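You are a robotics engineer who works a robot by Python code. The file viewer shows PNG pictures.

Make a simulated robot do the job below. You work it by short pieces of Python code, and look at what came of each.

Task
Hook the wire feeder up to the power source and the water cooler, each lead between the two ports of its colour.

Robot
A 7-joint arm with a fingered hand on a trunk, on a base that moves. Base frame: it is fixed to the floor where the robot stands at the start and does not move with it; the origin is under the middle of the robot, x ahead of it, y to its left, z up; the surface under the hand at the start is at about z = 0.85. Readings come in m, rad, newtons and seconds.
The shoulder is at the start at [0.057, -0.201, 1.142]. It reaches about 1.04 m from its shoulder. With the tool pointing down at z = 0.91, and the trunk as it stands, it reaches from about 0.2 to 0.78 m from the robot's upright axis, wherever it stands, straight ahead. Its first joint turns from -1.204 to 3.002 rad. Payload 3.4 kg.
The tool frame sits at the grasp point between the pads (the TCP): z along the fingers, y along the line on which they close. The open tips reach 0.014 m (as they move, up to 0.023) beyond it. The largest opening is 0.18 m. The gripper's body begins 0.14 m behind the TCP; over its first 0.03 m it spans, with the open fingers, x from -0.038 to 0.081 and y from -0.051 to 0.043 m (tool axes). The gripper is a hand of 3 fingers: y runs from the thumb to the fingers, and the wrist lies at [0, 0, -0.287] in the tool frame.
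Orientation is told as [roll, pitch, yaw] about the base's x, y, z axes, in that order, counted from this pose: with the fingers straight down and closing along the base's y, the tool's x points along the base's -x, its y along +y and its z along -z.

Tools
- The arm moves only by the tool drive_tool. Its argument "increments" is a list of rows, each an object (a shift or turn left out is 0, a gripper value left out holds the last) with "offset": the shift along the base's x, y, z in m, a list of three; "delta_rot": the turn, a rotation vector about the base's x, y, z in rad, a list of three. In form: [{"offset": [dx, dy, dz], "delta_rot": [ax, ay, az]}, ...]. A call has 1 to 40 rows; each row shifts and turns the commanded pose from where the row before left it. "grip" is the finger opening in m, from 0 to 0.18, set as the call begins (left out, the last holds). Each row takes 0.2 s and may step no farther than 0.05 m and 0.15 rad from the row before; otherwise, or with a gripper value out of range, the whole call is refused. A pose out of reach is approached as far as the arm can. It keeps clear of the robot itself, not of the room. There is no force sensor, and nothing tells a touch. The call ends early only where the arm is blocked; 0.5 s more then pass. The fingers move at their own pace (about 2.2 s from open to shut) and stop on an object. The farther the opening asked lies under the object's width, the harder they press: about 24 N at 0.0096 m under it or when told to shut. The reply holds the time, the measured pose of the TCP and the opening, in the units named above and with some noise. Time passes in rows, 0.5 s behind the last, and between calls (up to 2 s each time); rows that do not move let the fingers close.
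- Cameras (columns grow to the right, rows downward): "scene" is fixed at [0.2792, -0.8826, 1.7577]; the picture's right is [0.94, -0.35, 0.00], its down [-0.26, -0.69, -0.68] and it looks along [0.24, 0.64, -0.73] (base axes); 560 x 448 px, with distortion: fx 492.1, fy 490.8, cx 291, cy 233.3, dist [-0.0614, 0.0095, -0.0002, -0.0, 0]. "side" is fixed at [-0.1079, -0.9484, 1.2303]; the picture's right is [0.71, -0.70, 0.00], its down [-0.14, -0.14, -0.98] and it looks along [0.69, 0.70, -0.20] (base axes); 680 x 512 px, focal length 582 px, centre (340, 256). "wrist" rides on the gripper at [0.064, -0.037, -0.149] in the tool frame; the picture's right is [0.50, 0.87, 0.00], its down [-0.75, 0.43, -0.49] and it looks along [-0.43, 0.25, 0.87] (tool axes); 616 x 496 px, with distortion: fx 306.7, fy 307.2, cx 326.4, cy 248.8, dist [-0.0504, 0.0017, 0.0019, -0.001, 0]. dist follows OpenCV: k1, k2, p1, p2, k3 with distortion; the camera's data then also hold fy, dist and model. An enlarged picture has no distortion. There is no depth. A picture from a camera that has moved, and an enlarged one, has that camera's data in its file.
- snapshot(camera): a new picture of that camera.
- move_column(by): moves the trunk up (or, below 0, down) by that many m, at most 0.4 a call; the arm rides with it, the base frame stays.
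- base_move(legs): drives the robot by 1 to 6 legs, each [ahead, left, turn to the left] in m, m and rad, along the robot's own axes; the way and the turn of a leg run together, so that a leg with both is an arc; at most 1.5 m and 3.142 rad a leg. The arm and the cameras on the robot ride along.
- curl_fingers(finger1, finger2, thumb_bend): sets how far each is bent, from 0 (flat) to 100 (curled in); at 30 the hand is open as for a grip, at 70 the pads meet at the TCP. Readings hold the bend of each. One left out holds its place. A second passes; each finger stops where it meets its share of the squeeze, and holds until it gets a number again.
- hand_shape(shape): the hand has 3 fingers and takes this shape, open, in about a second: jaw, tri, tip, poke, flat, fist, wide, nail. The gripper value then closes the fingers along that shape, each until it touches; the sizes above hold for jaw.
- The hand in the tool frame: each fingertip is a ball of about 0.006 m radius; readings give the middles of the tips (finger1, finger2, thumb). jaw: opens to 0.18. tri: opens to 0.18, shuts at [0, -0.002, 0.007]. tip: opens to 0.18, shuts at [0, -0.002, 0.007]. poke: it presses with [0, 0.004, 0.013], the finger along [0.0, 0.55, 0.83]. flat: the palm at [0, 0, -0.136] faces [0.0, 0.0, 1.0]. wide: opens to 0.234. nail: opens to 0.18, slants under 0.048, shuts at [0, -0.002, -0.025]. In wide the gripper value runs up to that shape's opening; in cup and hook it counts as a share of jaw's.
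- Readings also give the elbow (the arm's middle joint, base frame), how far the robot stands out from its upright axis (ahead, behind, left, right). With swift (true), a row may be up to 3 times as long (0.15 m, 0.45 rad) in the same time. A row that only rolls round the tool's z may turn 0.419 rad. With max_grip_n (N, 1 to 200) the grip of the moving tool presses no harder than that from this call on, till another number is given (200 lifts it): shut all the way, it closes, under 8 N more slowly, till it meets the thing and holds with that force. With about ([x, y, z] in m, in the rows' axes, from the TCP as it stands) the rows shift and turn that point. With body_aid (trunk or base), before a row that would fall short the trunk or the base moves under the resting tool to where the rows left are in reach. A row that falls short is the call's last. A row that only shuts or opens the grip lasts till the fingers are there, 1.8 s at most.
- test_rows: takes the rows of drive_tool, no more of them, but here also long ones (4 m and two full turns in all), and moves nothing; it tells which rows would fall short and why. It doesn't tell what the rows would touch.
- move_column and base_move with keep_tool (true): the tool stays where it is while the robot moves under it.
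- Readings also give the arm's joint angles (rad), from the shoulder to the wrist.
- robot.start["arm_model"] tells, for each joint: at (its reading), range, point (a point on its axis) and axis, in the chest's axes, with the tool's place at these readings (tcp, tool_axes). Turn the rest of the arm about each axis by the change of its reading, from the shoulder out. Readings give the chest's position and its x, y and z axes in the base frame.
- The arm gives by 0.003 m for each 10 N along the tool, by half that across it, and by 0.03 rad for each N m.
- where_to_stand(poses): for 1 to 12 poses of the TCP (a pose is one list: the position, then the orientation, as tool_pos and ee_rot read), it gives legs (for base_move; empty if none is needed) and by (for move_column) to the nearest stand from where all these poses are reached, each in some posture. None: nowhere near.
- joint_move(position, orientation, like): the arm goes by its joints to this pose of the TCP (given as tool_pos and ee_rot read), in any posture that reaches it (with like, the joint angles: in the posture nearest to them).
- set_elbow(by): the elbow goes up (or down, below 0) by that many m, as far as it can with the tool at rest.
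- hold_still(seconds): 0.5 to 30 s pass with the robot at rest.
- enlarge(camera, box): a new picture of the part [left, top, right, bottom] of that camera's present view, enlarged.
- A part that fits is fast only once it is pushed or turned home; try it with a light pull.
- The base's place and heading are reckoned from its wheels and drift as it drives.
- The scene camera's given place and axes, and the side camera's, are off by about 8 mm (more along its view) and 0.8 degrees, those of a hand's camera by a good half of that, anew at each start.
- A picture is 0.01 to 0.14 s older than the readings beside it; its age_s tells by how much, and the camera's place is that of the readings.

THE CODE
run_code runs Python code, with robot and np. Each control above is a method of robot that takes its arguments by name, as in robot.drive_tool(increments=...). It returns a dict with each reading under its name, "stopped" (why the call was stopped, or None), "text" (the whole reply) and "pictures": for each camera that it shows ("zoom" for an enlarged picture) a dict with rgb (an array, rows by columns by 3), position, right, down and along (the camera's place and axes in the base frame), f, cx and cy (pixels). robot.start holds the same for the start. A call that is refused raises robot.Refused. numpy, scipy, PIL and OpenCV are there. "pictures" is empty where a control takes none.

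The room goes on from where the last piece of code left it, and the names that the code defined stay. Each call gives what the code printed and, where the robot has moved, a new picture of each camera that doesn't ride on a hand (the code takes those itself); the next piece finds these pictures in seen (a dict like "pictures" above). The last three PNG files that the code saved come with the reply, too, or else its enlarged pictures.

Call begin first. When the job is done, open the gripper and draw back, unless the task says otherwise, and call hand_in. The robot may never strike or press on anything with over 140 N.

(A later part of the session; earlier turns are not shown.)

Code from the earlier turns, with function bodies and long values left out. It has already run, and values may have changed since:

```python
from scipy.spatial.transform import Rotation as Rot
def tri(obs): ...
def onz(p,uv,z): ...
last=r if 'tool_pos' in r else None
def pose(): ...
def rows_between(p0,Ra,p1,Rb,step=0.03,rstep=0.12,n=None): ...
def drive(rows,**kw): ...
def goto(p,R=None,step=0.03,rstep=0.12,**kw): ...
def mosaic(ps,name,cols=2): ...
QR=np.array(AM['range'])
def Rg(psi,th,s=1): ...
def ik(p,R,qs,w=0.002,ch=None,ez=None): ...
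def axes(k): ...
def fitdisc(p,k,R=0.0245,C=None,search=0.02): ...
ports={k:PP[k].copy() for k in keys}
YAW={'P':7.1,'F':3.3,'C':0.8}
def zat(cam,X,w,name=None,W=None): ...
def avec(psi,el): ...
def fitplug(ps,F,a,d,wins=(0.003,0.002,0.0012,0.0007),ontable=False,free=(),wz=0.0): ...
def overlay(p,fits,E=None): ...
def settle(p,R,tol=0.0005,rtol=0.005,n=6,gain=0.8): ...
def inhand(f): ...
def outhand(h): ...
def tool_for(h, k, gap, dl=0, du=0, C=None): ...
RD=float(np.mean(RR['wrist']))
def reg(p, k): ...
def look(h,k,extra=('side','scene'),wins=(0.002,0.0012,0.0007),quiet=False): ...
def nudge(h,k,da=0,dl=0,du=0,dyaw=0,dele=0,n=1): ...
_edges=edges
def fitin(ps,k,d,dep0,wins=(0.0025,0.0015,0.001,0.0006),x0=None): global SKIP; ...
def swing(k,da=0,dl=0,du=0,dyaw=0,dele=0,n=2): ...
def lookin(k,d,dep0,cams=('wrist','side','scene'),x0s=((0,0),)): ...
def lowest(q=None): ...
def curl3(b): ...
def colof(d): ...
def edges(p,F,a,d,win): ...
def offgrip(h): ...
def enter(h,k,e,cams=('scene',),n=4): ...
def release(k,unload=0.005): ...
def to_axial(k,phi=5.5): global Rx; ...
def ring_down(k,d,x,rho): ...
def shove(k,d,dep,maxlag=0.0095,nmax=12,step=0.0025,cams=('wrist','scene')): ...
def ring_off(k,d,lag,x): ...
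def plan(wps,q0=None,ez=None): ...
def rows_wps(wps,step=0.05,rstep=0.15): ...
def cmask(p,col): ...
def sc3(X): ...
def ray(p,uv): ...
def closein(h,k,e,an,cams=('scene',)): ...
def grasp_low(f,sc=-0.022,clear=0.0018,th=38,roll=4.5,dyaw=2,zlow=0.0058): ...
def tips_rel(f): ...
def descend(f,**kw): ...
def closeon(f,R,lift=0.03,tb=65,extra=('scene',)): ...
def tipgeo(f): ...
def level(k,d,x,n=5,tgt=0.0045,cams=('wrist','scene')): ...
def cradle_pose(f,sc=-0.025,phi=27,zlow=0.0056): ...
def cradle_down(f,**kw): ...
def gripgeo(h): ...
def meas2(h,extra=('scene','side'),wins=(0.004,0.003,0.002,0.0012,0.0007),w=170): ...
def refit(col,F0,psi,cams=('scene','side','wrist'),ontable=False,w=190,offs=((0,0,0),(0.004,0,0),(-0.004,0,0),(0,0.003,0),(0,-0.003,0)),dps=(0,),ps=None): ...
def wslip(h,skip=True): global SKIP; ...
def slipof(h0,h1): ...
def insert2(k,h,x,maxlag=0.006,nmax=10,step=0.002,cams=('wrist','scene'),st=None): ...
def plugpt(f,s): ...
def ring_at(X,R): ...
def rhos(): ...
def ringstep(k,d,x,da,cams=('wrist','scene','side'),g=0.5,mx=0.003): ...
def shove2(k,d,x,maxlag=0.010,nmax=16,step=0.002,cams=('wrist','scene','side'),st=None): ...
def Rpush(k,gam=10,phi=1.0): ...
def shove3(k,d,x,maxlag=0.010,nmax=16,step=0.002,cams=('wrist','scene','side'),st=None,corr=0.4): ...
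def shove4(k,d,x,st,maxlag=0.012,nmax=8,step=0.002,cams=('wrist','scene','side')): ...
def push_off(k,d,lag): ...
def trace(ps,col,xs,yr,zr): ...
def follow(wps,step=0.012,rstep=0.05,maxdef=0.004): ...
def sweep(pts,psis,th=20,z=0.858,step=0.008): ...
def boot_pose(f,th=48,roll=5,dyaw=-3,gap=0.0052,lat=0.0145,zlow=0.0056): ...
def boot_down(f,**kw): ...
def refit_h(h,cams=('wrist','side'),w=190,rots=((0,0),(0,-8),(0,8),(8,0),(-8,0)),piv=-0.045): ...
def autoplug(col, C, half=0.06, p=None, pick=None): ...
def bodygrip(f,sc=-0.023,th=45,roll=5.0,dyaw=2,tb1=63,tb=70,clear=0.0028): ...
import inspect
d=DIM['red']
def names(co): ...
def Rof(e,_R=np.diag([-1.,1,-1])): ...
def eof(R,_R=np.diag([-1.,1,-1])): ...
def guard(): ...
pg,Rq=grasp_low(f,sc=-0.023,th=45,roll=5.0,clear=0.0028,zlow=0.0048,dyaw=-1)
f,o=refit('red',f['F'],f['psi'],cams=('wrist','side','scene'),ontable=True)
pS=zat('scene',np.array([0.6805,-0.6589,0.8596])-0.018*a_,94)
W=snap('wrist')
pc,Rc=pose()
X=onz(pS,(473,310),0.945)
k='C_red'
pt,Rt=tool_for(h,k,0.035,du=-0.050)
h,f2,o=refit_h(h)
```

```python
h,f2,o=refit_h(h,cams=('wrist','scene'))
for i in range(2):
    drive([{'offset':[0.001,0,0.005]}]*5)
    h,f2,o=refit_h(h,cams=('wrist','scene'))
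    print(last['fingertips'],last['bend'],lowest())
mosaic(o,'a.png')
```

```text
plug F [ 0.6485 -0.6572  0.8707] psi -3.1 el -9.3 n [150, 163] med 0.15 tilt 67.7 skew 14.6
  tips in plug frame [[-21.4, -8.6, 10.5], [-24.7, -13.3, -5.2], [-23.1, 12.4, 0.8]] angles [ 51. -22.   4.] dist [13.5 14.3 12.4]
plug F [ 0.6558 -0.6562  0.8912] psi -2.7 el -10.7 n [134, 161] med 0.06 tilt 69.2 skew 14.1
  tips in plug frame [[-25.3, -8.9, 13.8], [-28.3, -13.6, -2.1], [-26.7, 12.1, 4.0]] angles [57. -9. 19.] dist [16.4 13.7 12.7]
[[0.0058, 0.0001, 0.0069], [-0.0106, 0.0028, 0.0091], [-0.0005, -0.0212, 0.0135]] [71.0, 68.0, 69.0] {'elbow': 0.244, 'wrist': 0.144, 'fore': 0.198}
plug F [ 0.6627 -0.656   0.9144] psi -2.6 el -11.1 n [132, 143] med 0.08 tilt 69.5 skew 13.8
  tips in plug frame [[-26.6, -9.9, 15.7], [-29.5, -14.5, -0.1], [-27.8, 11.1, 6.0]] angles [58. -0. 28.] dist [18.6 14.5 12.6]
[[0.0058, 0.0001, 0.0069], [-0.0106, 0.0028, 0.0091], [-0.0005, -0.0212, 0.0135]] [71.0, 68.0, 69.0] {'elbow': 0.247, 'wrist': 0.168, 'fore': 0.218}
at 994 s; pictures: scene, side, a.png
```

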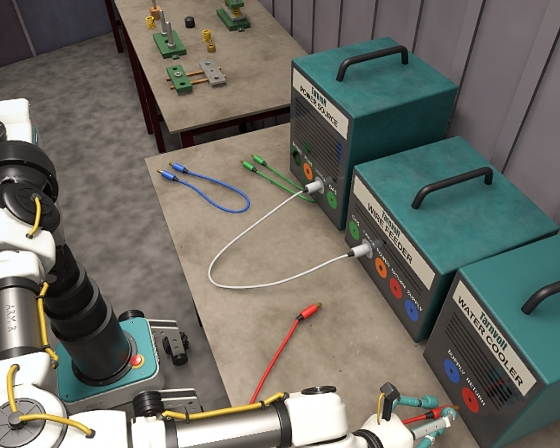

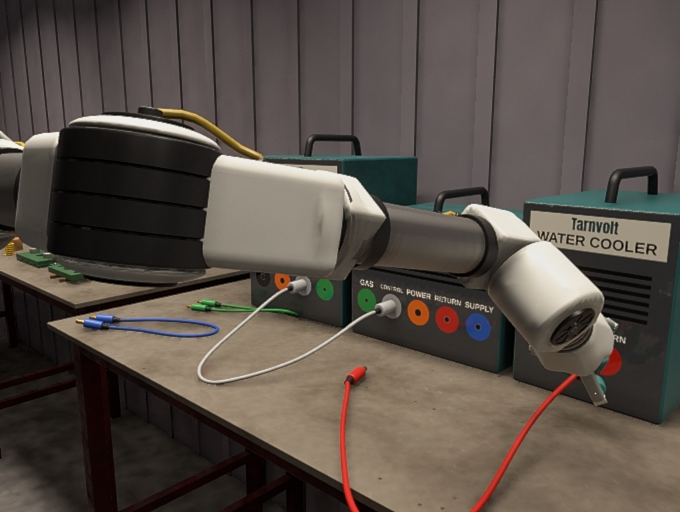

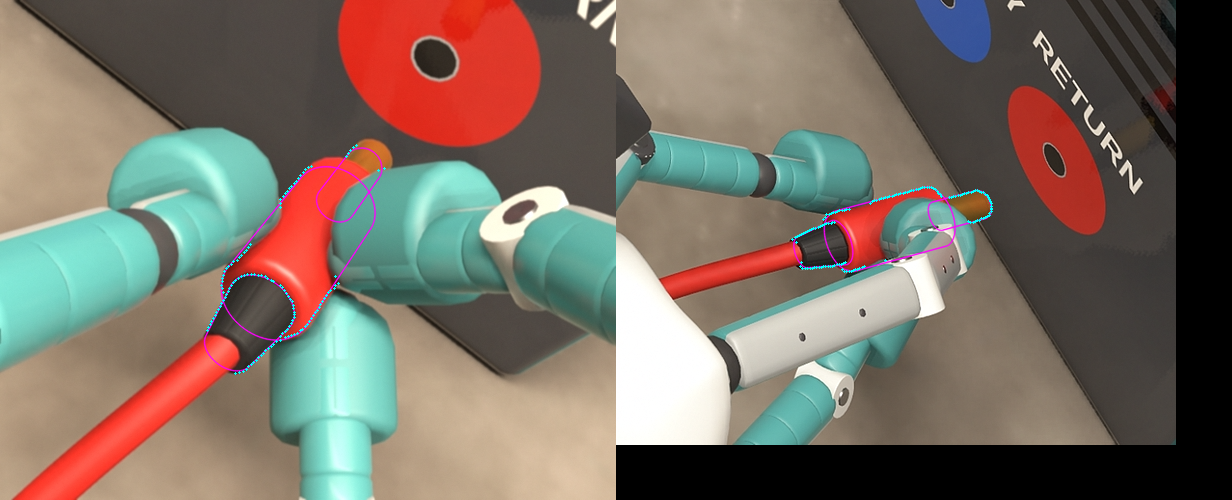

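```python
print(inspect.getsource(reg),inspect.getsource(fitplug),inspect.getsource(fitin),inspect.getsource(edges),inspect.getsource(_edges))
for kk in ['C_red','C_blue']:
    pz=zat('scene',ports[kk],94);fd=fitdisc(pz,kk,R=RD,search=0.01);print(kk,((fd['C']-ports[kk])*1000).round(1),{a_:b_ for a_,b_ in fd.items() if np.ndim(b_)==0})
pd=reg(zat('wrist',ports[k],130),k);print(pd.get('shift'))
F_,a_=outhand(h)
ims=[]
for de in (-6,0,6,12):
    pz=zat('wrist',F_-0.018*a_,170)
    a2=avec(np.arctan2(a_[1],a_[0]),np.arcsin(a_[2])+np.radians(de))
    ff=fitplug([pz],F_-0.03*a_+0.03*a2+[-0.003,0,0.003],a2,d,wins=(0.004,0.003,0.002,0.0012,0.0007));print(ff['F'],ff['psi'],ff['el'],ff['n'],ff['med']);gripgeo(inhand(ff));ims.append(overlay(pz,[ff],ff['E'][0]))
mosaic(ims,'a.png')
```

```text
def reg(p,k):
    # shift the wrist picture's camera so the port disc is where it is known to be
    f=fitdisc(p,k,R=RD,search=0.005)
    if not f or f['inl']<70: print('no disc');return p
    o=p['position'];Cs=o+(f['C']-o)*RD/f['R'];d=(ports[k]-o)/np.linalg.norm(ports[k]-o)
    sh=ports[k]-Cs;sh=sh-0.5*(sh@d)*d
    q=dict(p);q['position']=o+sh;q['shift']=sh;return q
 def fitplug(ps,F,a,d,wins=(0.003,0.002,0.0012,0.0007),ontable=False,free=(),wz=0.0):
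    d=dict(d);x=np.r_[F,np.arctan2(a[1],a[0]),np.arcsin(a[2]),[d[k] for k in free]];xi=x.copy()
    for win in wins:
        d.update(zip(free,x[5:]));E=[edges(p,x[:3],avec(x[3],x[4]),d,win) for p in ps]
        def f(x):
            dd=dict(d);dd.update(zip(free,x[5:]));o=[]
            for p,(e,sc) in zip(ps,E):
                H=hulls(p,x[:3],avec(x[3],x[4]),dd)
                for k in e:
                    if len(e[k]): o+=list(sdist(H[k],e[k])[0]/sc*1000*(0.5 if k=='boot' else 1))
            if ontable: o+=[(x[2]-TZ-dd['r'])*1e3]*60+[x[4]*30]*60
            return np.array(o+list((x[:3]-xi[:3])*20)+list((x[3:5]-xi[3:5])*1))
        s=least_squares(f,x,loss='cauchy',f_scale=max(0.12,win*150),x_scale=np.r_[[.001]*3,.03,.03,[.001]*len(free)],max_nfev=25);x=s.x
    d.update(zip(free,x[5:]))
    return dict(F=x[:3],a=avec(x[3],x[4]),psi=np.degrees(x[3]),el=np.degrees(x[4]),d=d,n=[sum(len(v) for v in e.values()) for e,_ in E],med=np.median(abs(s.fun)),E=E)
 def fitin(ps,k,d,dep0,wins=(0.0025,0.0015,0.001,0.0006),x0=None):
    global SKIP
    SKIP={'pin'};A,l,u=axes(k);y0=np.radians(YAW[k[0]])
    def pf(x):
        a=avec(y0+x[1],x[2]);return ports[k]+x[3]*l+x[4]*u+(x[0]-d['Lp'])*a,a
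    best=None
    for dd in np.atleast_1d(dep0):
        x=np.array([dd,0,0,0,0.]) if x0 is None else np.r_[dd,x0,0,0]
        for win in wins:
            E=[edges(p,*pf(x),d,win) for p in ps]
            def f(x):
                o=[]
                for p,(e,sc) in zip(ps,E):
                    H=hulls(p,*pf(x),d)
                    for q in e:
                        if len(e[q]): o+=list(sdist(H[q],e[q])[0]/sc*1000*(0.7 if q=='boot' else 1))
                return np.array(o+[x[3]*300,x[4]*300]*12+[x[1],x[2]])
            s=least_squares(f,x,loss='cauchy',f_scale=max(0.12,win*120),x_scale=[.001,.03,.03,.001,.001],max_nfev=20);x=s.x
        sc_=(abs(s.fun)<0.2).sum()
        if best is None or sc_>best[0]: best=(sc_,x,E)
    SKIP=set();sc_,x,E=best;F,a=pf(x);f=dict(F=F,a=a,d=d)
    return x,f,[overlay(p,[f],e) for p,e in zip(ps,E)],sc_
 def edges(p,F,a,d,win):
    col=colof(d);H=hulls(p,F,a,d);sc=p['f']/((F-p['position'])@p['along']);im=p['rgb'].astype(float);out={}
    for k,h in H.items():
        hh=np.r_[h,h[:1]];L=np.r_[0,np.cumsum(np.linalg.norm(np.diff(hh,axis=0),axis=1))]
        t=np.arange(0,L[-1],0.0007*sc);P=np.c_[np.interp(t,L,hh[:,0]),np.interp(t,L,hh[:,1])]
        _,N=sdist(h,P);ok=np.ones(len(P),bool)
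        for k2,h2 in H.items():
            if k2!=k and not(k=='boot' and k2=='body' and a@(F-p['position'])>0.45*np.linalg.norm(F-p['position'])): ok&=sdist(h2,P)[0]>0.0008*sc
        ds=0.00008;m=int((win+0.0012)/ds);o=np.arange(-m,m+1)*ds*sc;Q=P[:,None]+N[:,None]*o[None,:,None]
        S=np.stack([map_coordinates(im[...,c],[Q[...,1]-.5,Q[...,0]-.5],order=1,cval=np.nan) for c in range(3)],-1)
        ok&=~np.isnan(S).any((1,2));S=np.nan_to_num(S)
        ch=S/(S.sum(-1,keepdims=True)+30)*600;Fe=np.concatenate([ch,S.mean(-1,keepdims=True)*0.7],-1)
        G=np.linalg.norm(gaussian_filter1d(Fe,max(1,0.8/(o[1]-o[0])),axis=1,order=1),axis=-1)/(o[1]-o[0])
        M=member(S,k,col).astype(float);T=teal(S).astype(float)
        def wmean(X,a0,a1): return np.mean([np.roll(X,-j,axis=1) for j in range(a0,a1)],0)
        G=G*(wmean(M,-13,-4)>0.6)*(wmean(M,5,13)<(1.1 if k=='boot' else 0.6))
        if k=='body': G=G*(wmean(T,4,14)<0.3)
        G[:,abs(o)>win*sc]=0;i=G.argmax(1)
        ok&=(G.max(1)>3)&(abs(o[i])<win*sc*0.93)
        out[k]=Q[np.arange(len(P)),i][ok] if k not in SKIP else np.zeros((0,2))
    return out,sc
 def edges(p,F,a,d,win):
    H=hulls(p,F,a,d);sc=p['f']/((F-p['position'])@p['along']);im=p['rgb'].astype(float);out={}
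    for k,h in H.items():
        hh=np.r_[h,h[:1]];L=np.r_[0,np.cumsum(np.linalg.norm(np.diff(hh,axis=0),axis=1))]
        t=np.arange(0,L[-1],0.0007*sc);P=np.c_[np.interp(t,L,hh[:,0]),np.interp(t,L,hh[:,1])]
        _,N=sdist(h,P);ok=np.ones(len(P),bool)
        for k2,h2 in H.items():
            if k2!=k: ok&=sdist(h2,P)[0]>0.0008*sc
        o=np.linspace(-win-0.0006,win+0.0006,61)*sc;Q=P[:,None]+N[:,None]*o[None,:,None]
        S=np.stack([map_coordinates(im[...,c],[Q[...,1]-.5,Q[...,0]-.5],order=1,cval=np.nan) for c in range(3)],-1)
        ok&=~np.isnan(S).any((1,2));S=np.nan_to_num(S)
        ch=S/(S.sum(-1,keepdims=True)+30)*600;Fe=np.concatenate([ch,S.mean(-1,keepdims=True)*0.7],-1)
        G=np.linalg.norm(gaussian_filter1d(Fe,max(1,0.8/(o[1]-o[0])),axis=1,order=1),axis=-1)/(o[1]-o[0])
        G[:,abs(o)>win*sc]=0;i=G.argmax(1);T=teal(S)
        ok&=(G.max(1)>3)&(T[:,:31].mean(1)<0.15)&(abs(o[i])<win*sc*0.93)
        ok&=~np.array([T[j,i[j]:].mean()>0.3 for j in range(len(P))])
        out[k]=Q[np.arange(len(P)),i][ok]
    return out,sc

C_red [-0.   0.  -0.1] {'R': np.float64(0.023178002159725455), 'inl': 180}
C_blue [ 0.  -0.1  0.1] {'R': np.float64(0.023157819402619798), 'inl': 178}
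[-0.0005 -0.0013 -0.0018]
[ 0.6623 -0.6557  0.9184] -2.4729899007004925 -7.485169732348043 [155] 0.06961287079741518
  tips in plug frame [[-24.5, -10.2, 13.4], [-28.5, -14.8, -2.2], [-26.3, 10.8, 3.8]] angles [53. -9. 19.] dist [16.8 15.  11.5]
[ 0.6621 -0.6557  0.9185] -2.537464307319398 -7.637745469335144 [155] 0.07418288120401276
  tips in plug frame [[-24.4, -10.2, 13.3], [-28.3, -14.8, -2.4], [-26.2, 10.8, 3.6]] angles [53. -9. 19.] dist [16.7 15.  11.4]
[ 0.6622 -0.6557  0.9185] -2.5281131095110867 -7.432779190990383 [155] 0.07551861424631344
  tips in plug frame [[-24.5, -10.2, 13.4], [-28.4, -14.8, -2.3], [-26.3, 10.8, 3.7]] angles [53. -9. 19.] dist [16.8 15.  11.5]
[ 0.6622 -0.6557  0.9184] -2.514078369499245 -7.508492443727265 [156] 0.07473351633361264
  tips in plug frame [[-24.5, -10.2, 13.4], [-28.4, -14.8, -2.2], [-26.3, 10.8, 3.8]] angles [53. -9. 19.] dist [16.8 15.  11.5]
at 994 s; pictures: a.png
```

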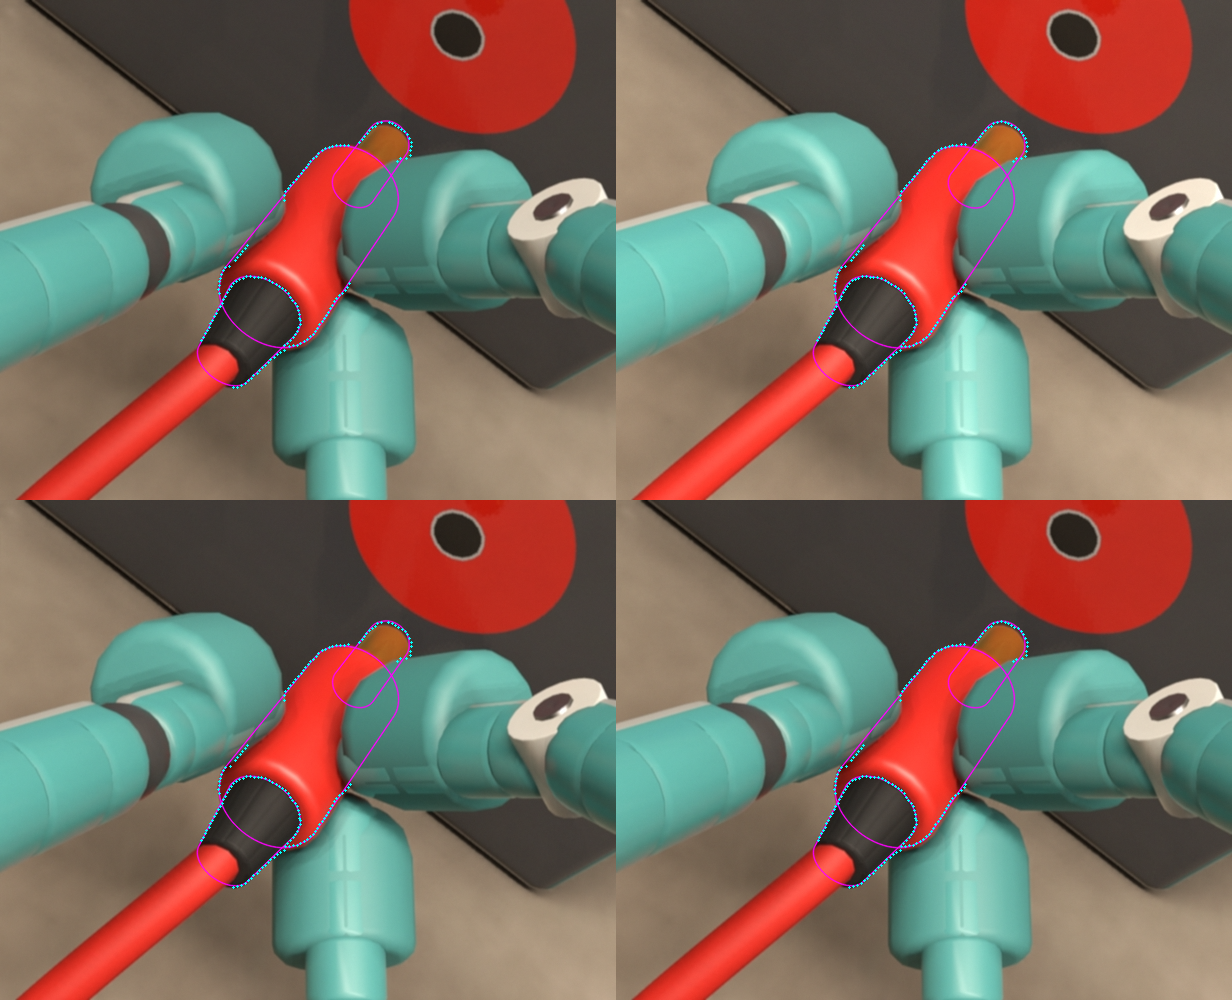

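```python
h=inhand(ff)
h,e,an,o=look(h,k,extra=('scene',))
nudge(h,k,-0.018-e[0],-e[1],-e[2],-an[0],-an[1],n=5)
h,e,an,o=look(h,k,extra=('scene',),wins=(0.004,0.003,0.002,0.0012,0.0007))
h,e,an,o=closein(h,k,e,an,('scene',))
mosaic(o,'a.png');print(last['fingertips'],last['bend'],lowest(),last['joint angles'])
```

```text
tip a,l,u [-24.4  -1.2  -8.9] yaw,el [-3.9 -8.6] n [147, 162] shift [-0.5 -1.3 -1.8] | in hand [ 5.6 -4.9 34.3] tilt 66.9 skew 14.4
tip a,l,u [-17.9   1.2  -0.6] yaw,el [-0.4 -1.1] n [123, 140] shift [ 0.4  0.6 -0.6] | in hand [ 5.6 -3.7 35.2] tilt 68.3 skew 14.5
tip a,l,u [-14.8  -0.7   0.7] yaw,el [ 0.  -0.1] n [117, 141] shift [ 0.  -0.3 -0.5] | in hand [ 4.1 -3.5 35.2] tilt 67.8 skew 14.7
tip a,l,u [-6.7  0.2 -1. ] yaw,el [0.4 0.1] n [123, 120] shift [0.6 0.  0.3] | in hand [ 3.7 -4.4 34.6] tilt 67.7 skew 14.2
tip a,l,u [-2.6  0.   1.1] yaw,el [0.6 0.5] n [119, 118] shift [-0.4  0.1 -2.1] | in hand [ 6.4 -3.  35. ] tilt 67.2 skew 14.1
tip a,l,u [-1.5  0.5  0.1] yaw,el [0.6 0.3] n [131, 118] shift [ 0.4 -0.4 -0.4] | in hand [ 4.8 -4.1 35.2] tilt 67.4 skew 14.0
[[0.0058, 0.0001, 0.0069], [-0.0106, 0.0028, 0.0091], [-0.0005, -0.0212, 0.0135]] [71.0, 68.0, 69.0] {'elbow': 0.226, 'wrist': 0.13, 'fore': 0.201} [0.911, 1.569, -1.021, 1.347, 2.67, -0.496, 0.3]
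at 998 s; pictures: scene, side, a.png
```

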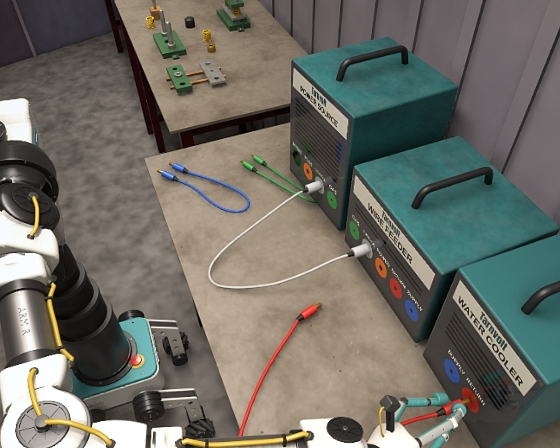

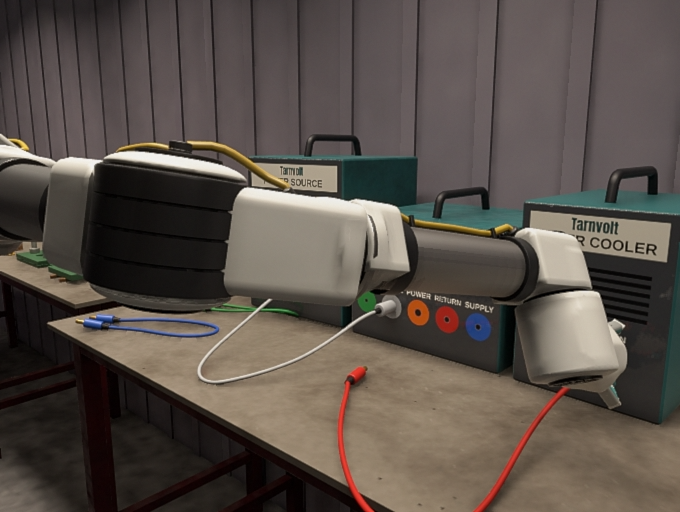

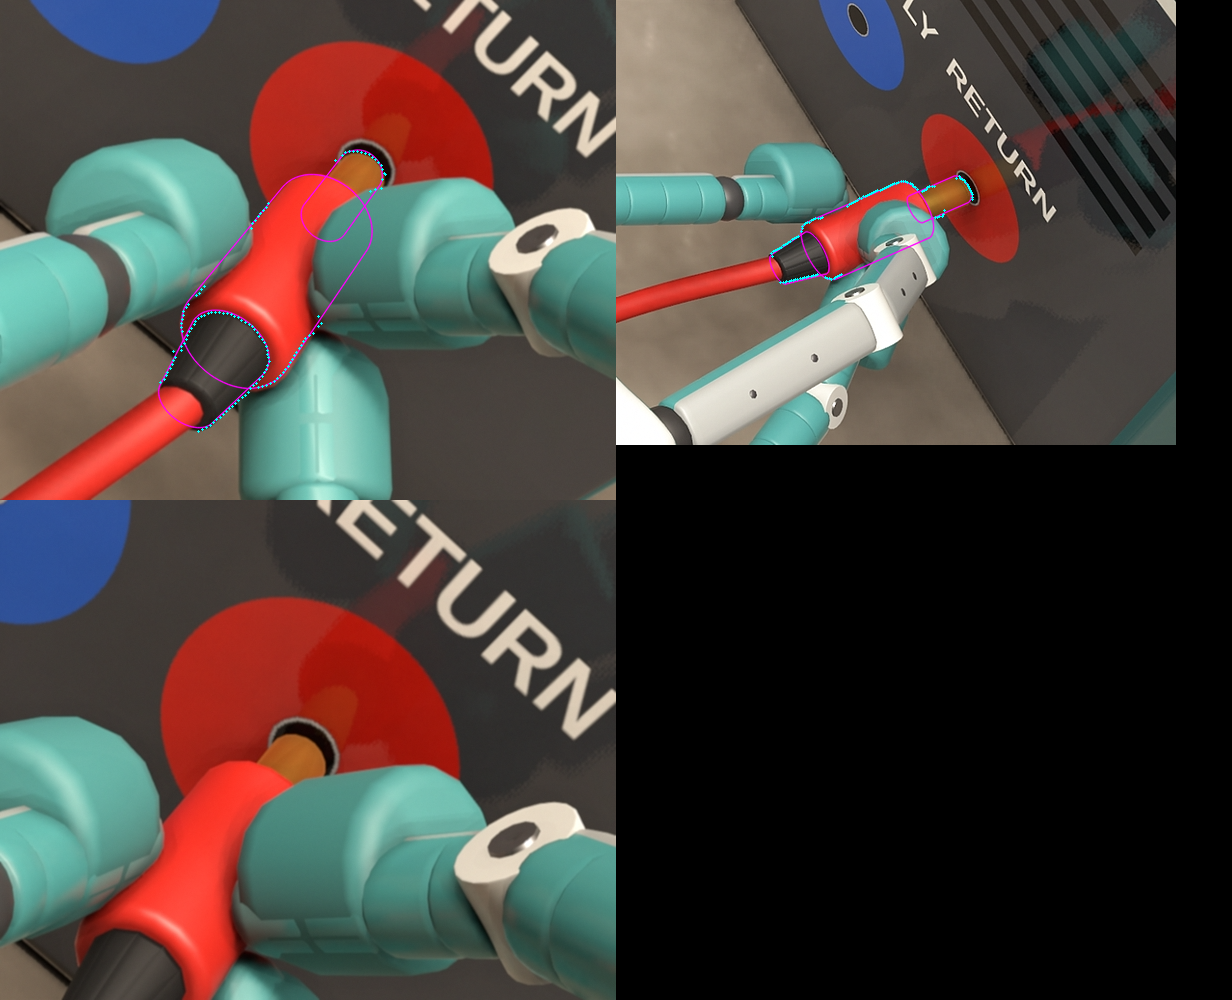

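```python
h,e,o=enter(h,k,e,('scene',))
x,f,o=lookin(k,d,[max(e[0],0.0005),e[0]+0.001],cams=('wrist','scene'))
st=None
while x[0]<0.0043:
    x0_=x[0]
    x,o,st=insert2(k,h,x,nmax=1,step=min(0.002,0.0052-x[0]),st=st)
    if st['tot']>0.007: break
mosaic(o,'a.png');print(last['fingertips'],last['bend'])
```

```text
cmd 2.0 moved [ 1.   0.5 -1.4] tip a,l,u [ 0.5  0.8 -0.1] yaw,el [0.4 0.7] n [129, 118] shift [ 0.   0.2 -1.4] | in hand [ 7.  -3.  35.4] tilt 66.9 skew 14.2
cmd 4.0 moved [ 3.4 -1.4  0.3] tip a,l,u [ 1.2 -0.  -0. ] yaw,el [ 1.2 -0.2] n [127, 119] shift [ 0.6  0.3 -0.5] | in hand [ 4.2 -4.4 34.4] tilt 67.9 skew 13.4
cmd 6.0 moved [ 5.5 -1.1  0.5] tip a,l,u [ 2.7  0.8 -1.4] yaw,el [ 2.5 -1.7] n [130, 144] shift [ 0.2  0.4 -1.3] | in hand [ 3.8 -4.4 34.5] tilt 69.3 skew 12.0
depth 3.3 of 17.8 yaw 2.4 el 0.3 off 0.5 0.1 score 149 tips [[-38.1, -10.2, 13.3], [-41.4, -14.9, -2.4], [-39.9, 10.8, 3.6]]
depth 4.3 of 17.8 yaw 1.9 el -1.2 off 0.6 0.1 score 154 tips [[-36.6, -10.1, 13.2], [-39.9, -14.8, -2.5], [-38.4, 10.9, 3.5]]
   cmd 1.9 lag 0.9 slip [ 1.   1.9 -1.3] 112 [[6, 0, 7], [-11, 3, 9], [0, -21, 14]]
[[0.0058, 0.0001, 0.0069], [-0.0106, 0.0028, 0.0091], [-0.0005, -0.0212, 0.0135]] [71.0, 68.0, 69.0]
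at 1001 s; pictures: scene, side, a.png
```

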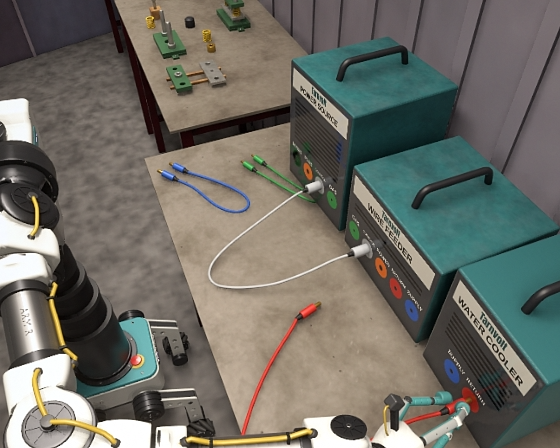

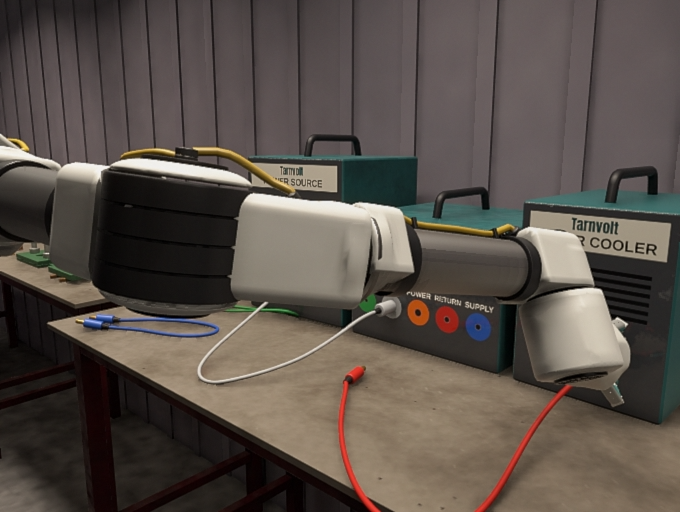

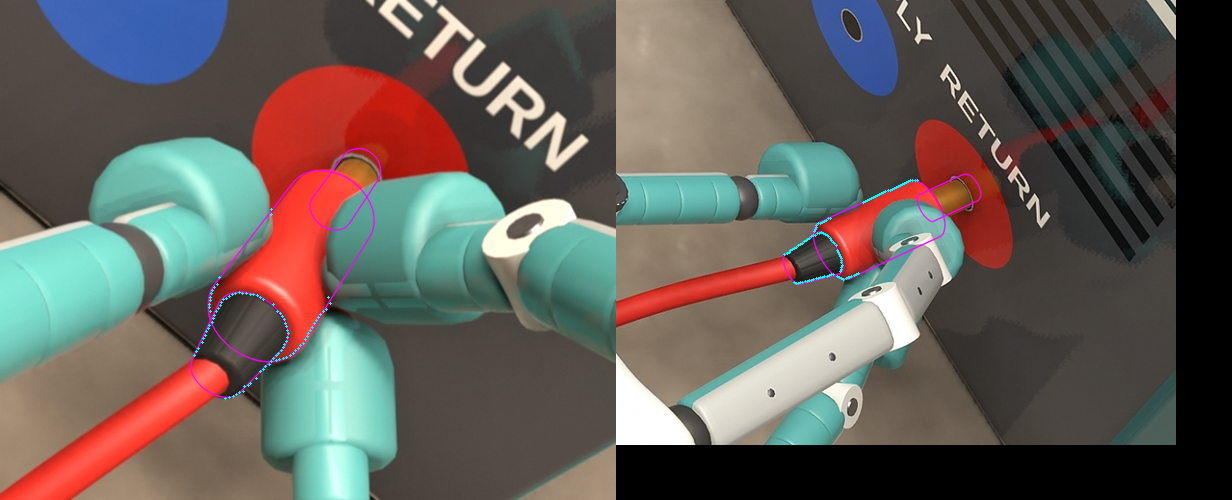

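```python
for i in range(2):
    x,o,st=insert2(k,h,x,nmax=1,step=0.0015,st=st)
    gripgeo(st['h'])
    if x[0]>0.0052 and i==0: pass
mosaic(o,'a.png');print(last['fingertips'],last['bend'])
```

```text
depth 5.0 of 17.8 yaw 1.5 el -1.5 off 0.7 0.1 score 154 tips [[-38.2, -8.6, 15.0], [-41.5, -13.3, -0.7], [-39.9, 12.4, 5.3]]
   cmd 3.4 lag 1.7 slip [ 2.5  0.7 -8.4] 97 [[6, 0, 7], [-11, 3, 9], [0, -21, 14]]
  tips in plug frame [[-35.1, -8.2, 18.4], [-33.9, -12.4, 2.3], [-31.2, 12.8, 9.5]] angles [66. 10. 37.] dist [20.2 12.6 16. ]
depth 5.6 of 17.8 yaw 1.0 el 0.4 off 0.7 0.1 score 133 tips [[-36.0, -9.2, 12.5], [-39.0, -14.3, -1.9], [-37.7, 11.7, 2.8]]
   cmd 4.9 lag 2.6 slip [  3.7   0.9 -10.2] 99 [[6, 0, 7], [-9, 3, 9], [0, -21, 14]]
  tips in plug frame [[-36.3, -8.2, 20.2], [-35.6, -12.8, 5.4], [-32.7, 12.8, 11.2]] angles [68. 23. 41.] dist [21.8 13.9 17. ]
[[0.0058, 0.0001, 0.0069], [-0.0093, 0.0033, 0.0088], [-0.0005, -0.0212, 0.0135]] [71.0, 68.0, 69.0]
at 1003 s; pictures: scene, side, a.png
```

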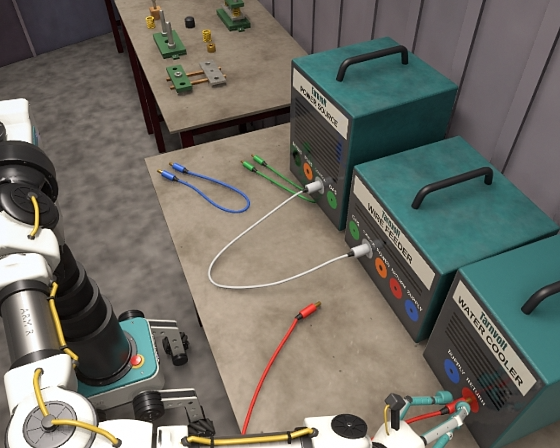

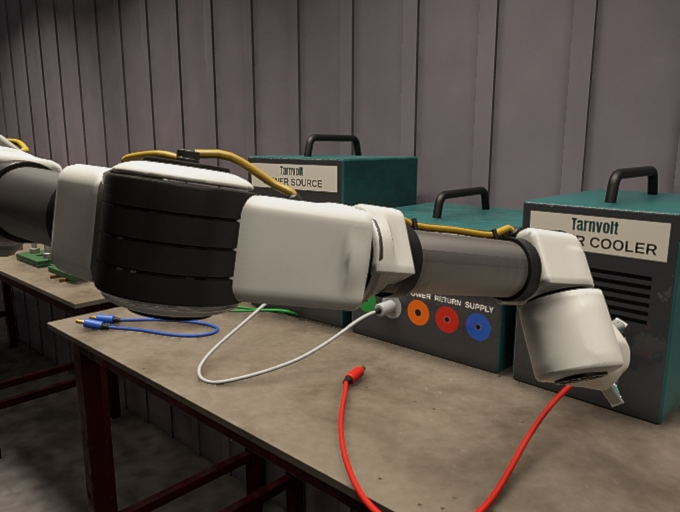

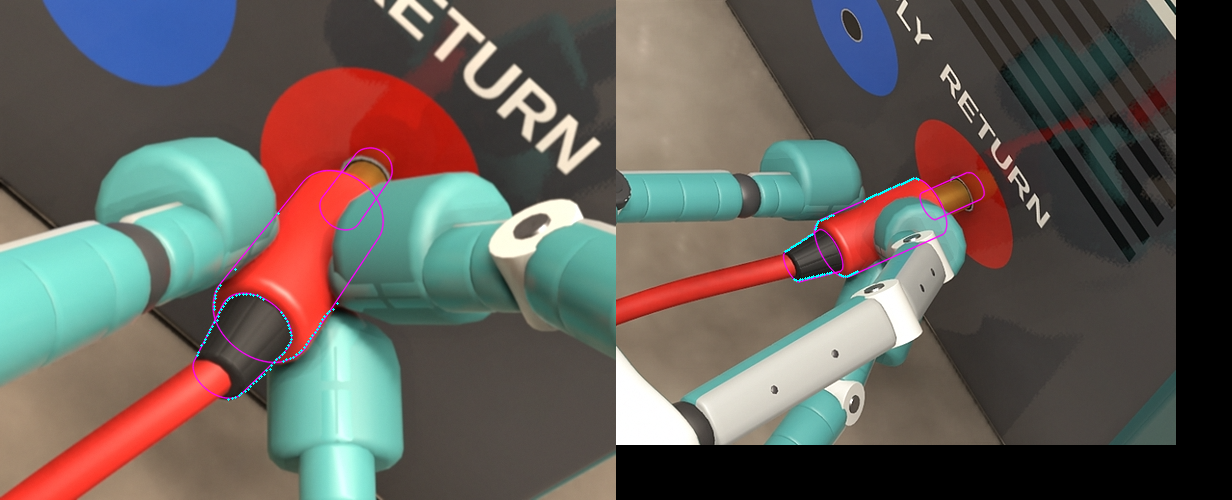

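```python
def shove5(k,d,x,st=None,nmax=4,step=0.002,maxlag=0.009,cams=('wrist','scene'),maxslip=0.003):
    A,l,u=axes(k);o=None
    if st is None: st=dict(tot=0,p0=pose()[0],d0=x[0])
    for i in range(nmax):
        r=swing(k,da=step,n=2);st['tot']+=step
        x,f,o=lookin(k,d,[x[0],min(x[0]+step,d['Lp']),min(x[0]+2*step,d['Lp'])],cams=cams,x0s=(np.degrees(x[1:3])*0.7,));v=gripgeo(inhand(f))
        st['lag']=st['tot']-A@(pose()[0]-st['p0']);st['lag2']=st['tot']-(x[0]-st['d0'])
        print('      cmd %.1f armlag %.1f total lag %.1f'%(st['tot']*1e3,st['lag']*1e3,st['lag2']*1e3),np.round(np.array(last['fingertips'])*1000).astype(int).tolist())
        if r['stopped'] or st['lag']>maxlag or st['lag2']-st['lag']>maxslip or abs(x[1:3]).max()>0.07 or x[0]>d['Lp']-0.0008: break
    return x,o,st
x,o,st5=shove5(k,d,x,nmax=3)
mosaic(o,'a.png')
```

```text
depth 6.0 of 17.8 yaw 0.7 el 0.6 off 0.7 0.1 score 133 tips [[-35.6, -9.0, 12.4], [-38.2, -12.7, -1.8], [-37.4, 12.0, 2.7]]
  tips in plug frame [[-23.7, -9.3, 12.7], [-26.5, -13.0, -1.5], [-25.4, 11.7, 3.1]] angles [54. -7. 15.] dist [15.8 13.  12.1]
      cmd 2.0 armlag 1.6 total lag 1.6 [[6, 0, 7], [-9, 2, 9], [0, -21, 14]]
depth 7.7 of 17.8 yaw 0.4 el 0.7 off 0.8 0.0 score 133 tips [[-32.2, -8.2, 11.7], [-34.8, -11.8, -2.6], [-34.0, 12.8, 2.0]]
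  tips in plug frame [[-22.0, -8.7, 12.1], [-24.8, -12.3, -2.1], [-23.8, 12.3, 2.4]] angles [ 54. -10.  11.] dist [14.9 12.5 12.6]
      cmd 4.0 armlag 0.2 total lag 1.9 [[6, 0, 7], [-9, 2, 9], [0, -21, 14]]
depth 11.0 of 17.8 yaw 0.0 el -0.2 off 1.0 0.0 score 125 tips [[-29.3, -9.0, 11.8], [-34.0, -12.8, -2.4], [-31.1, 12.0, 2.2]]
  tips in plug frame [[-22.5, -10.0, 11.7], [-27.1, -13.7, -2.5], [-24.3, 11.0, 2.0]] angles [ 50. -10.  10.] dist [15.4 14.  11.2]
      cmd 6.0 armlag -0.7 total lag 0.6 [[6, 0, 7], [-10, 2, 8], [0, -21, 14]]
at 1005 s; pictures: scene, side, a.png
```

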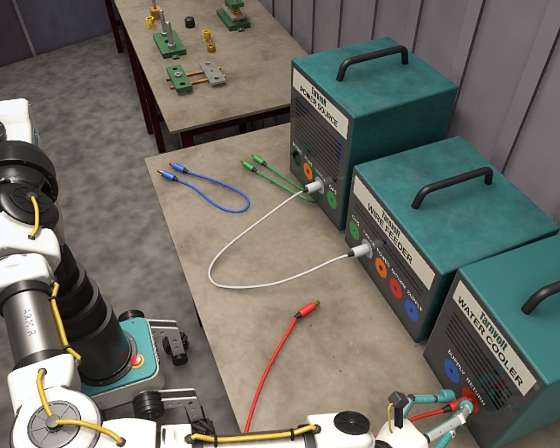

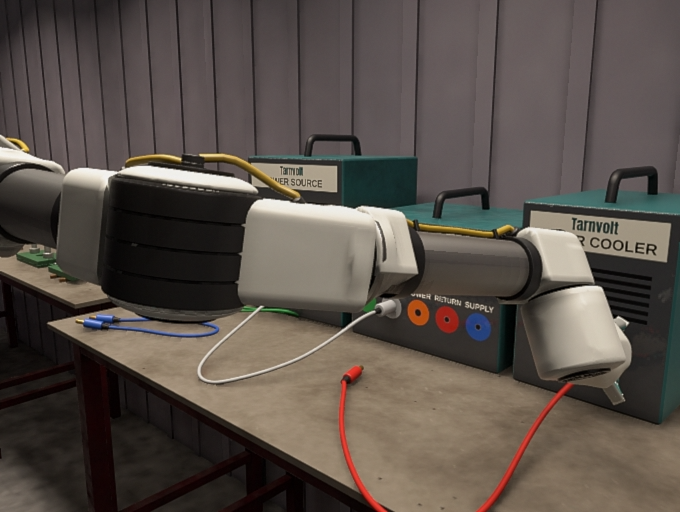

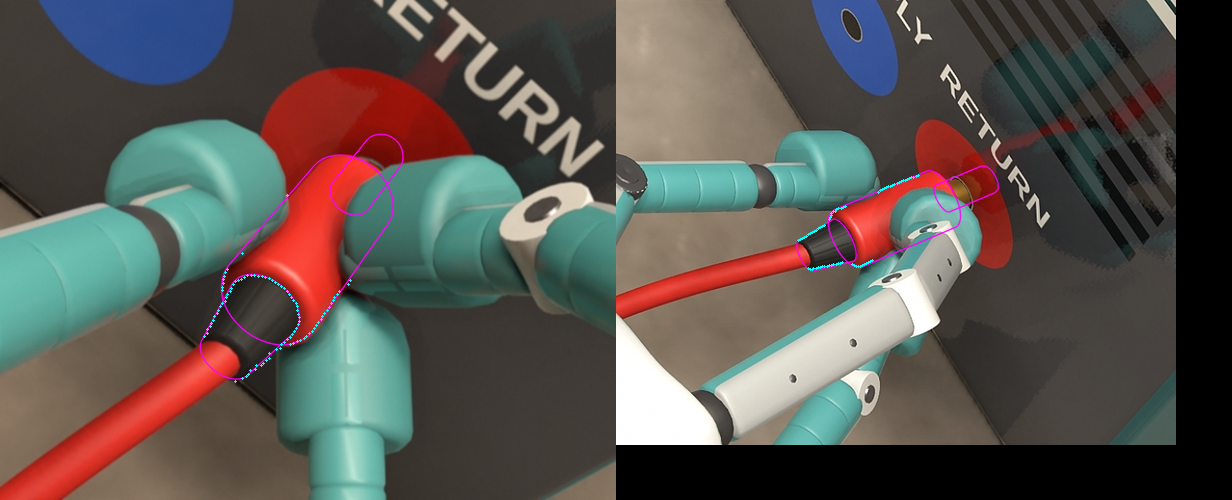

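```python
x,o,st5=shove5(k,d,x,st=st5,nmax=6,maxslip=0.004)
mosaic(o,'a.png')
```

```text
no disc
depth 10.3 of 17.8 yaw 0.9 el -1.7 off 0.9 0.1 score 135 tips [[-28.7, -9.2, 12.5], [-32.8, -13.7, -3.0], [-30.5, 11.8, 2.8]]
  tips in plug frame [[-21.7, -9.6, 11.5], [-25.4, -14.0, -4.1], [-22.9, 11.4, 1.8]] angles [ 50. -16.   9.] dist [15.  14.6 11.5]
      cmd 8.0 armlag 0.7 total lag 3.3 [[6, 0, 7], [-11, 2, 8], [0, -21, 14]]
no disc
depth 10.4 of 17.8 yaw 3.2 el -5.8 off 0.1 0.0 score 133 tips [[-18.8, -13.5, 16.3], [-25.7, -14.7, 9.8], [-25.9, 10.0, 5.3]]
  tips in plug frame [[-13.6, -12.6, 14.2], [-19.9, -13.3, 7.1], [-18.2, 11.3, 2.7]] angles [48. 28. 13.] dist [18.9 15.  11.7]
      cmd 10.0 armlag -2.6 total lag 5.2 [[9, 7, 9], [0, 6, 5], [0, -18, 12]]
at 1006 s; pictures: scene, side, a.png
```

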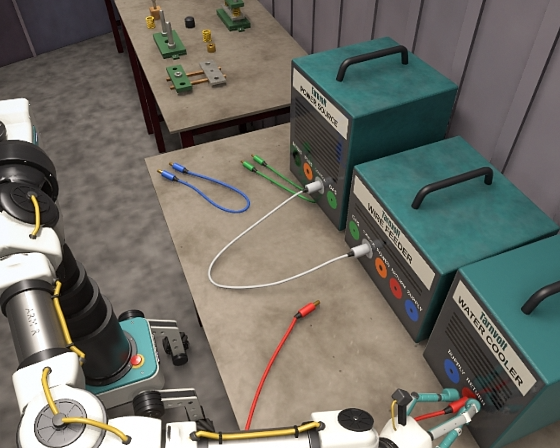

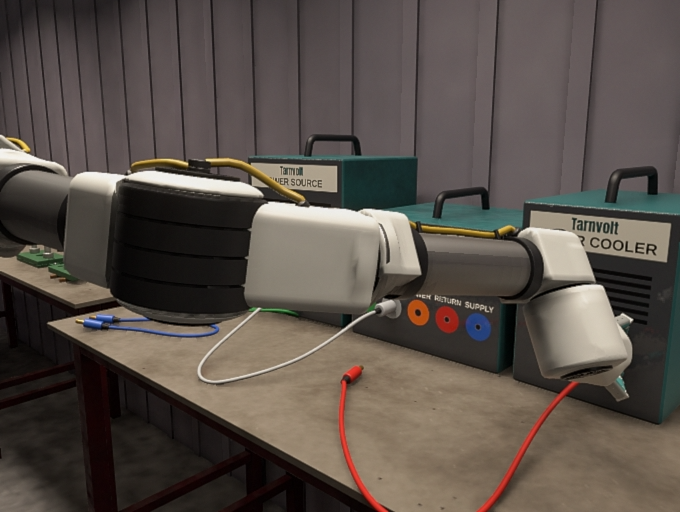

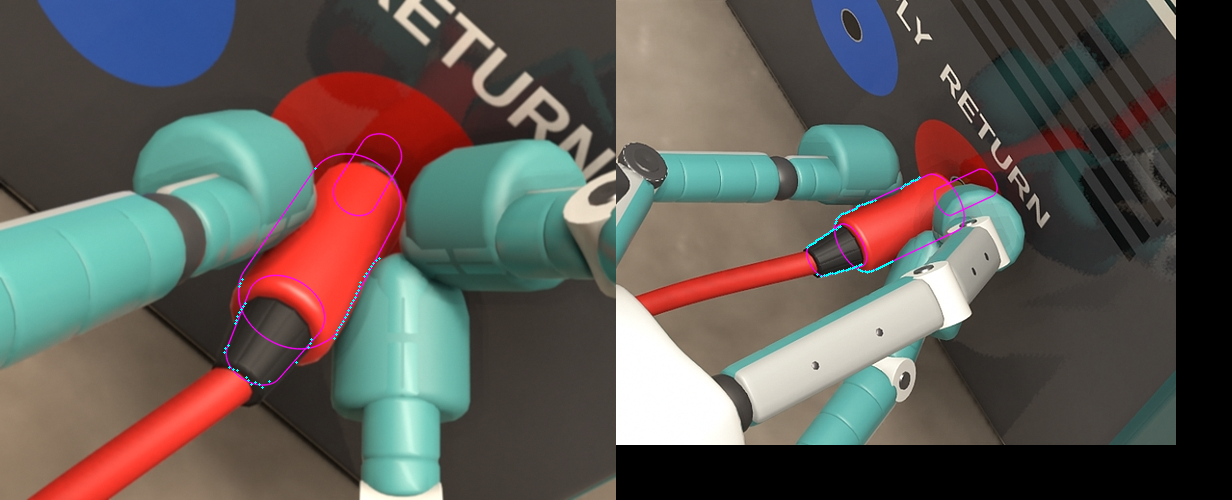

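```python
curl3(62)
A,l,u=axes(k)
swing(k,da=-0.012,n=3)
x,f,o=lookin(k,d,[0.009,0.0105],cams=('wrist','scene'),x0s=((0,0),(0,5)))
gripgeo(inhand(f))
mosaic(o,'a.png')
print(QR)
Rv=Rpush(k);print(Rv.T@A, Rv.T@u)
X=plugpt(f,-d['Lb']-0.008)
def Rpv(k,th=90,gam=10,roll=0):
    A,l,u=axes(k);R=Rg(YAW[k[0]],th)
    c=[R@Rot.from_rotvec([s*np.radians(gam),0,0]).as_matrix() for s in (1,-1)]
    R=max(c,key=lambda M:(M.T@A)[1])
    return Rot.from_rotvec(np.radians(roll)*A).as_matrix()@R
for th,roll in [(80,0),(85,0),(90,0),(85,15),(85,30),(90,30),(85,-15)]:
    R_=Rpv(k,th,10,roll);q_,e_,_=ik(X-R_@[0,-0.0075,0.007],R_,np.array(last['joint angles']))
    print(th,roll,(R_.T@A).round(2),(R_.T@u).round(2),q_.round(2),'%.4f'%e_,lowest(q_))
```

```text
depth 11.9 of 17.8 yaw 1.8 el 1.0 off 0.4 0.1 score 180 tips [[-27.0, -16.6, 28.5], [-40.8, -24.4, -9.9], [-42.6, 13.7, 7.0]]
  tips in plug frame [[-21.1, -16.1, 28.9], [-35.8, -23.5, -9.3], [-36.1, 14.7, 7.6]] angles [ 61. -22.  27.] dist [33.1 25.2 16.5]
[[-1.1519  2.9671]
 [-0.4014  2.5656]
 [-2.5656  2.5656]
 [ 0.0349  2.5133]
 [-2.8623  2.8623]
 [-2.0071  2.0071]
 [-3.002   3.002 ]]
[0.0151 0.1822 0.9831] [ 0.8659  0.4893 -0.104 ]
80 0 [0.17 0.17 0.97] [ 0.98 -0.03 -0.17] [-0.17  1.35  0.17  1.3   2.84 -0.49  0.06] 0.0001 {'elbow': 0.148, 'wrist': 0.053, 'fore': 0.133}
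85 0 [0.09 0.17 0.98] [ 1.   -0.02 -0.09] [-0.11  1.25  0.19  1.27  2.84 -0.54 -0.04] 0.0001 {'elbow': 0.114, 'wrist': 0.028, 'fore': 0.109}
90 0 [0.   0.17 0.98] [ 1. -0. -0.] [-0.05  1.16  0.22  1.22  2.84 -0.6  -0.13] 0.0001 {'elbow': 0.083, 'wrist': 0.003, 'fore': 0.083}
85 15 [0.09 0.17 0.98] [ 0.96 -0.27 -0.04] [-0.05  1.2   0.18  1.21  2.84 -0.6   0.17] 0.0001 {'elbow': 0.096, 'wrist': 0.012, 'fore': 0.093}
85 30 [0.09 0.17 0.98] [ 0.86 -0.51  0.01] [-0.01  1.15  0.19  1.18  2.84 -0.65  0.38] 0.0001 {'elbow': 0.078, 'wrist': -0.004, 'fore': 0.076}
90 30 [0.   0.17 0.98] [ 0.87 -0.49  0.09] [-0.01  1.06  0.26  1.18  2.84 -0.64  0.3 ] 0.0001 {'elbow': 0.051, 'wrist': -0.026, 'fore': 0.053}
85 -15 [0.09 0.17 0.98] [ 0.96  0.24 -0.13] [-0.19  1.26  0.28  1.36  2.7  -0.45 -0.14] 0.0001 {'elbow': 0.118, 'wrist': 0.042, 'fore': 0.123}
at 1008 s; pictures: scene, side, a.png
```

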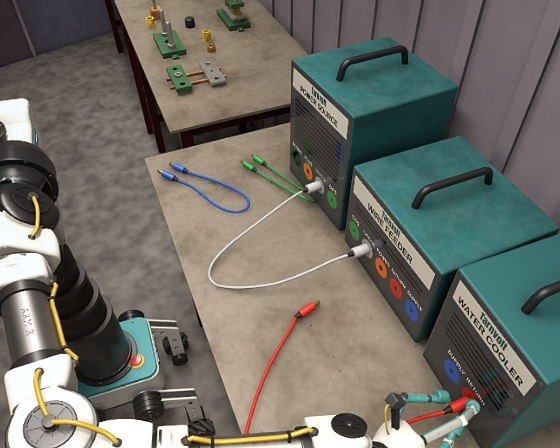

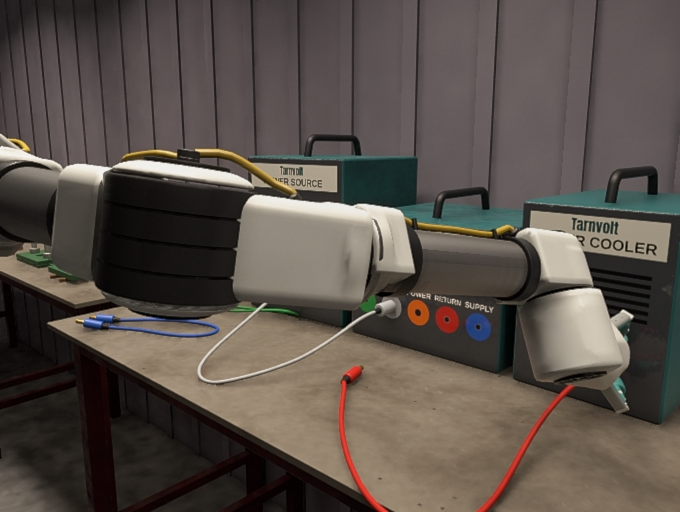

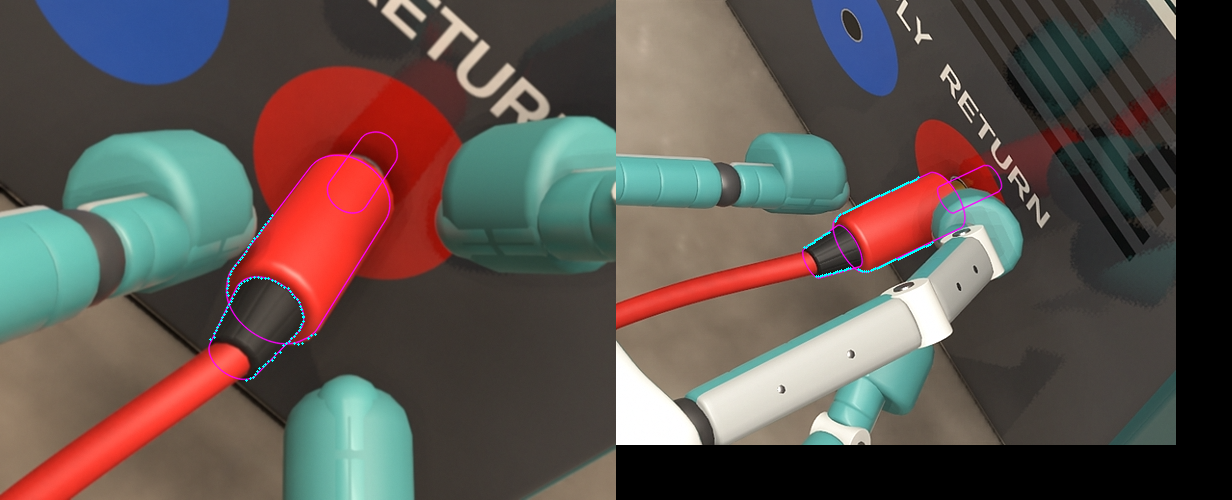

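```python
Rv=Rpv(k,81,10,-10);X=plugpt(f,-d['Lb']-0.0085);pv=X-Rv@[0,-0.0075,0.007]
pc,Rc=pose()
print(robot.test_rows(increments=rows_between(pc,Rc,pv,Rv,0.01,0.05))['text'])
q_,e_,_=ik(pv,Rv,np.array(last['joint angles']));print(q_.round(2),e_,lowest(q_))
goto(pv,Rv,step=0.008,rstep=0.04)
settle(pv,Rv,tol=0.0008,n=2,gain=0.6)
x,f,o=lookin(k,d,[0.0115],cams=('wrist','scene'))
gripgeo(inhand(f));print(last['joint angles'],lowest())
mosaic(o,'a.png')
```

```text
every row is in reach
fingertips at the last pose, as now bent (base frame): [[0.658, -0.675, 0.946], [0.652, -0.683, 0.905], [0.648, -0.643, 0.92]]
[-0.25  1.34  0.26  1.37  2.74 -0.42 -0.02] 0.00012727142572375934 {'elbow': 0.145, 'wrist': 0.058, 'fore': 0.137}
at [ 0.647  -0.6672  0.9256] err [ 0.0008 -0.0004 -0.0005] rot err 0.004 open 0.027
settled 1 err mm [1.2 0.5 0.2] rot [ 0.004 -0.     0.001]
depth 11.7 of 17.8 yaw 0.6 el 2.0 off 0.5 0.1 score 150 tips [[-46.0, -16.5, 22.4], [-52.3, -24.7, -18.5], [-54.4, 13.6, -3.1]]
  tips in plug frame [[-39.3, -16.5, 23.8], [-47.1, -24.7, -16.8], [-48.2, 13.6, -1.4]] angles [ 55. -34.  -6.] dist [29.  29.9 13.7]
[-0.166, 1.103, 0.422, 1.491, 2.089, -0.503, 0.41] {'elbow': 0.07, 'wrist': 0.06, 'fore': 0.13}
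at 1015 s; pictures: scene, side, a.png
```

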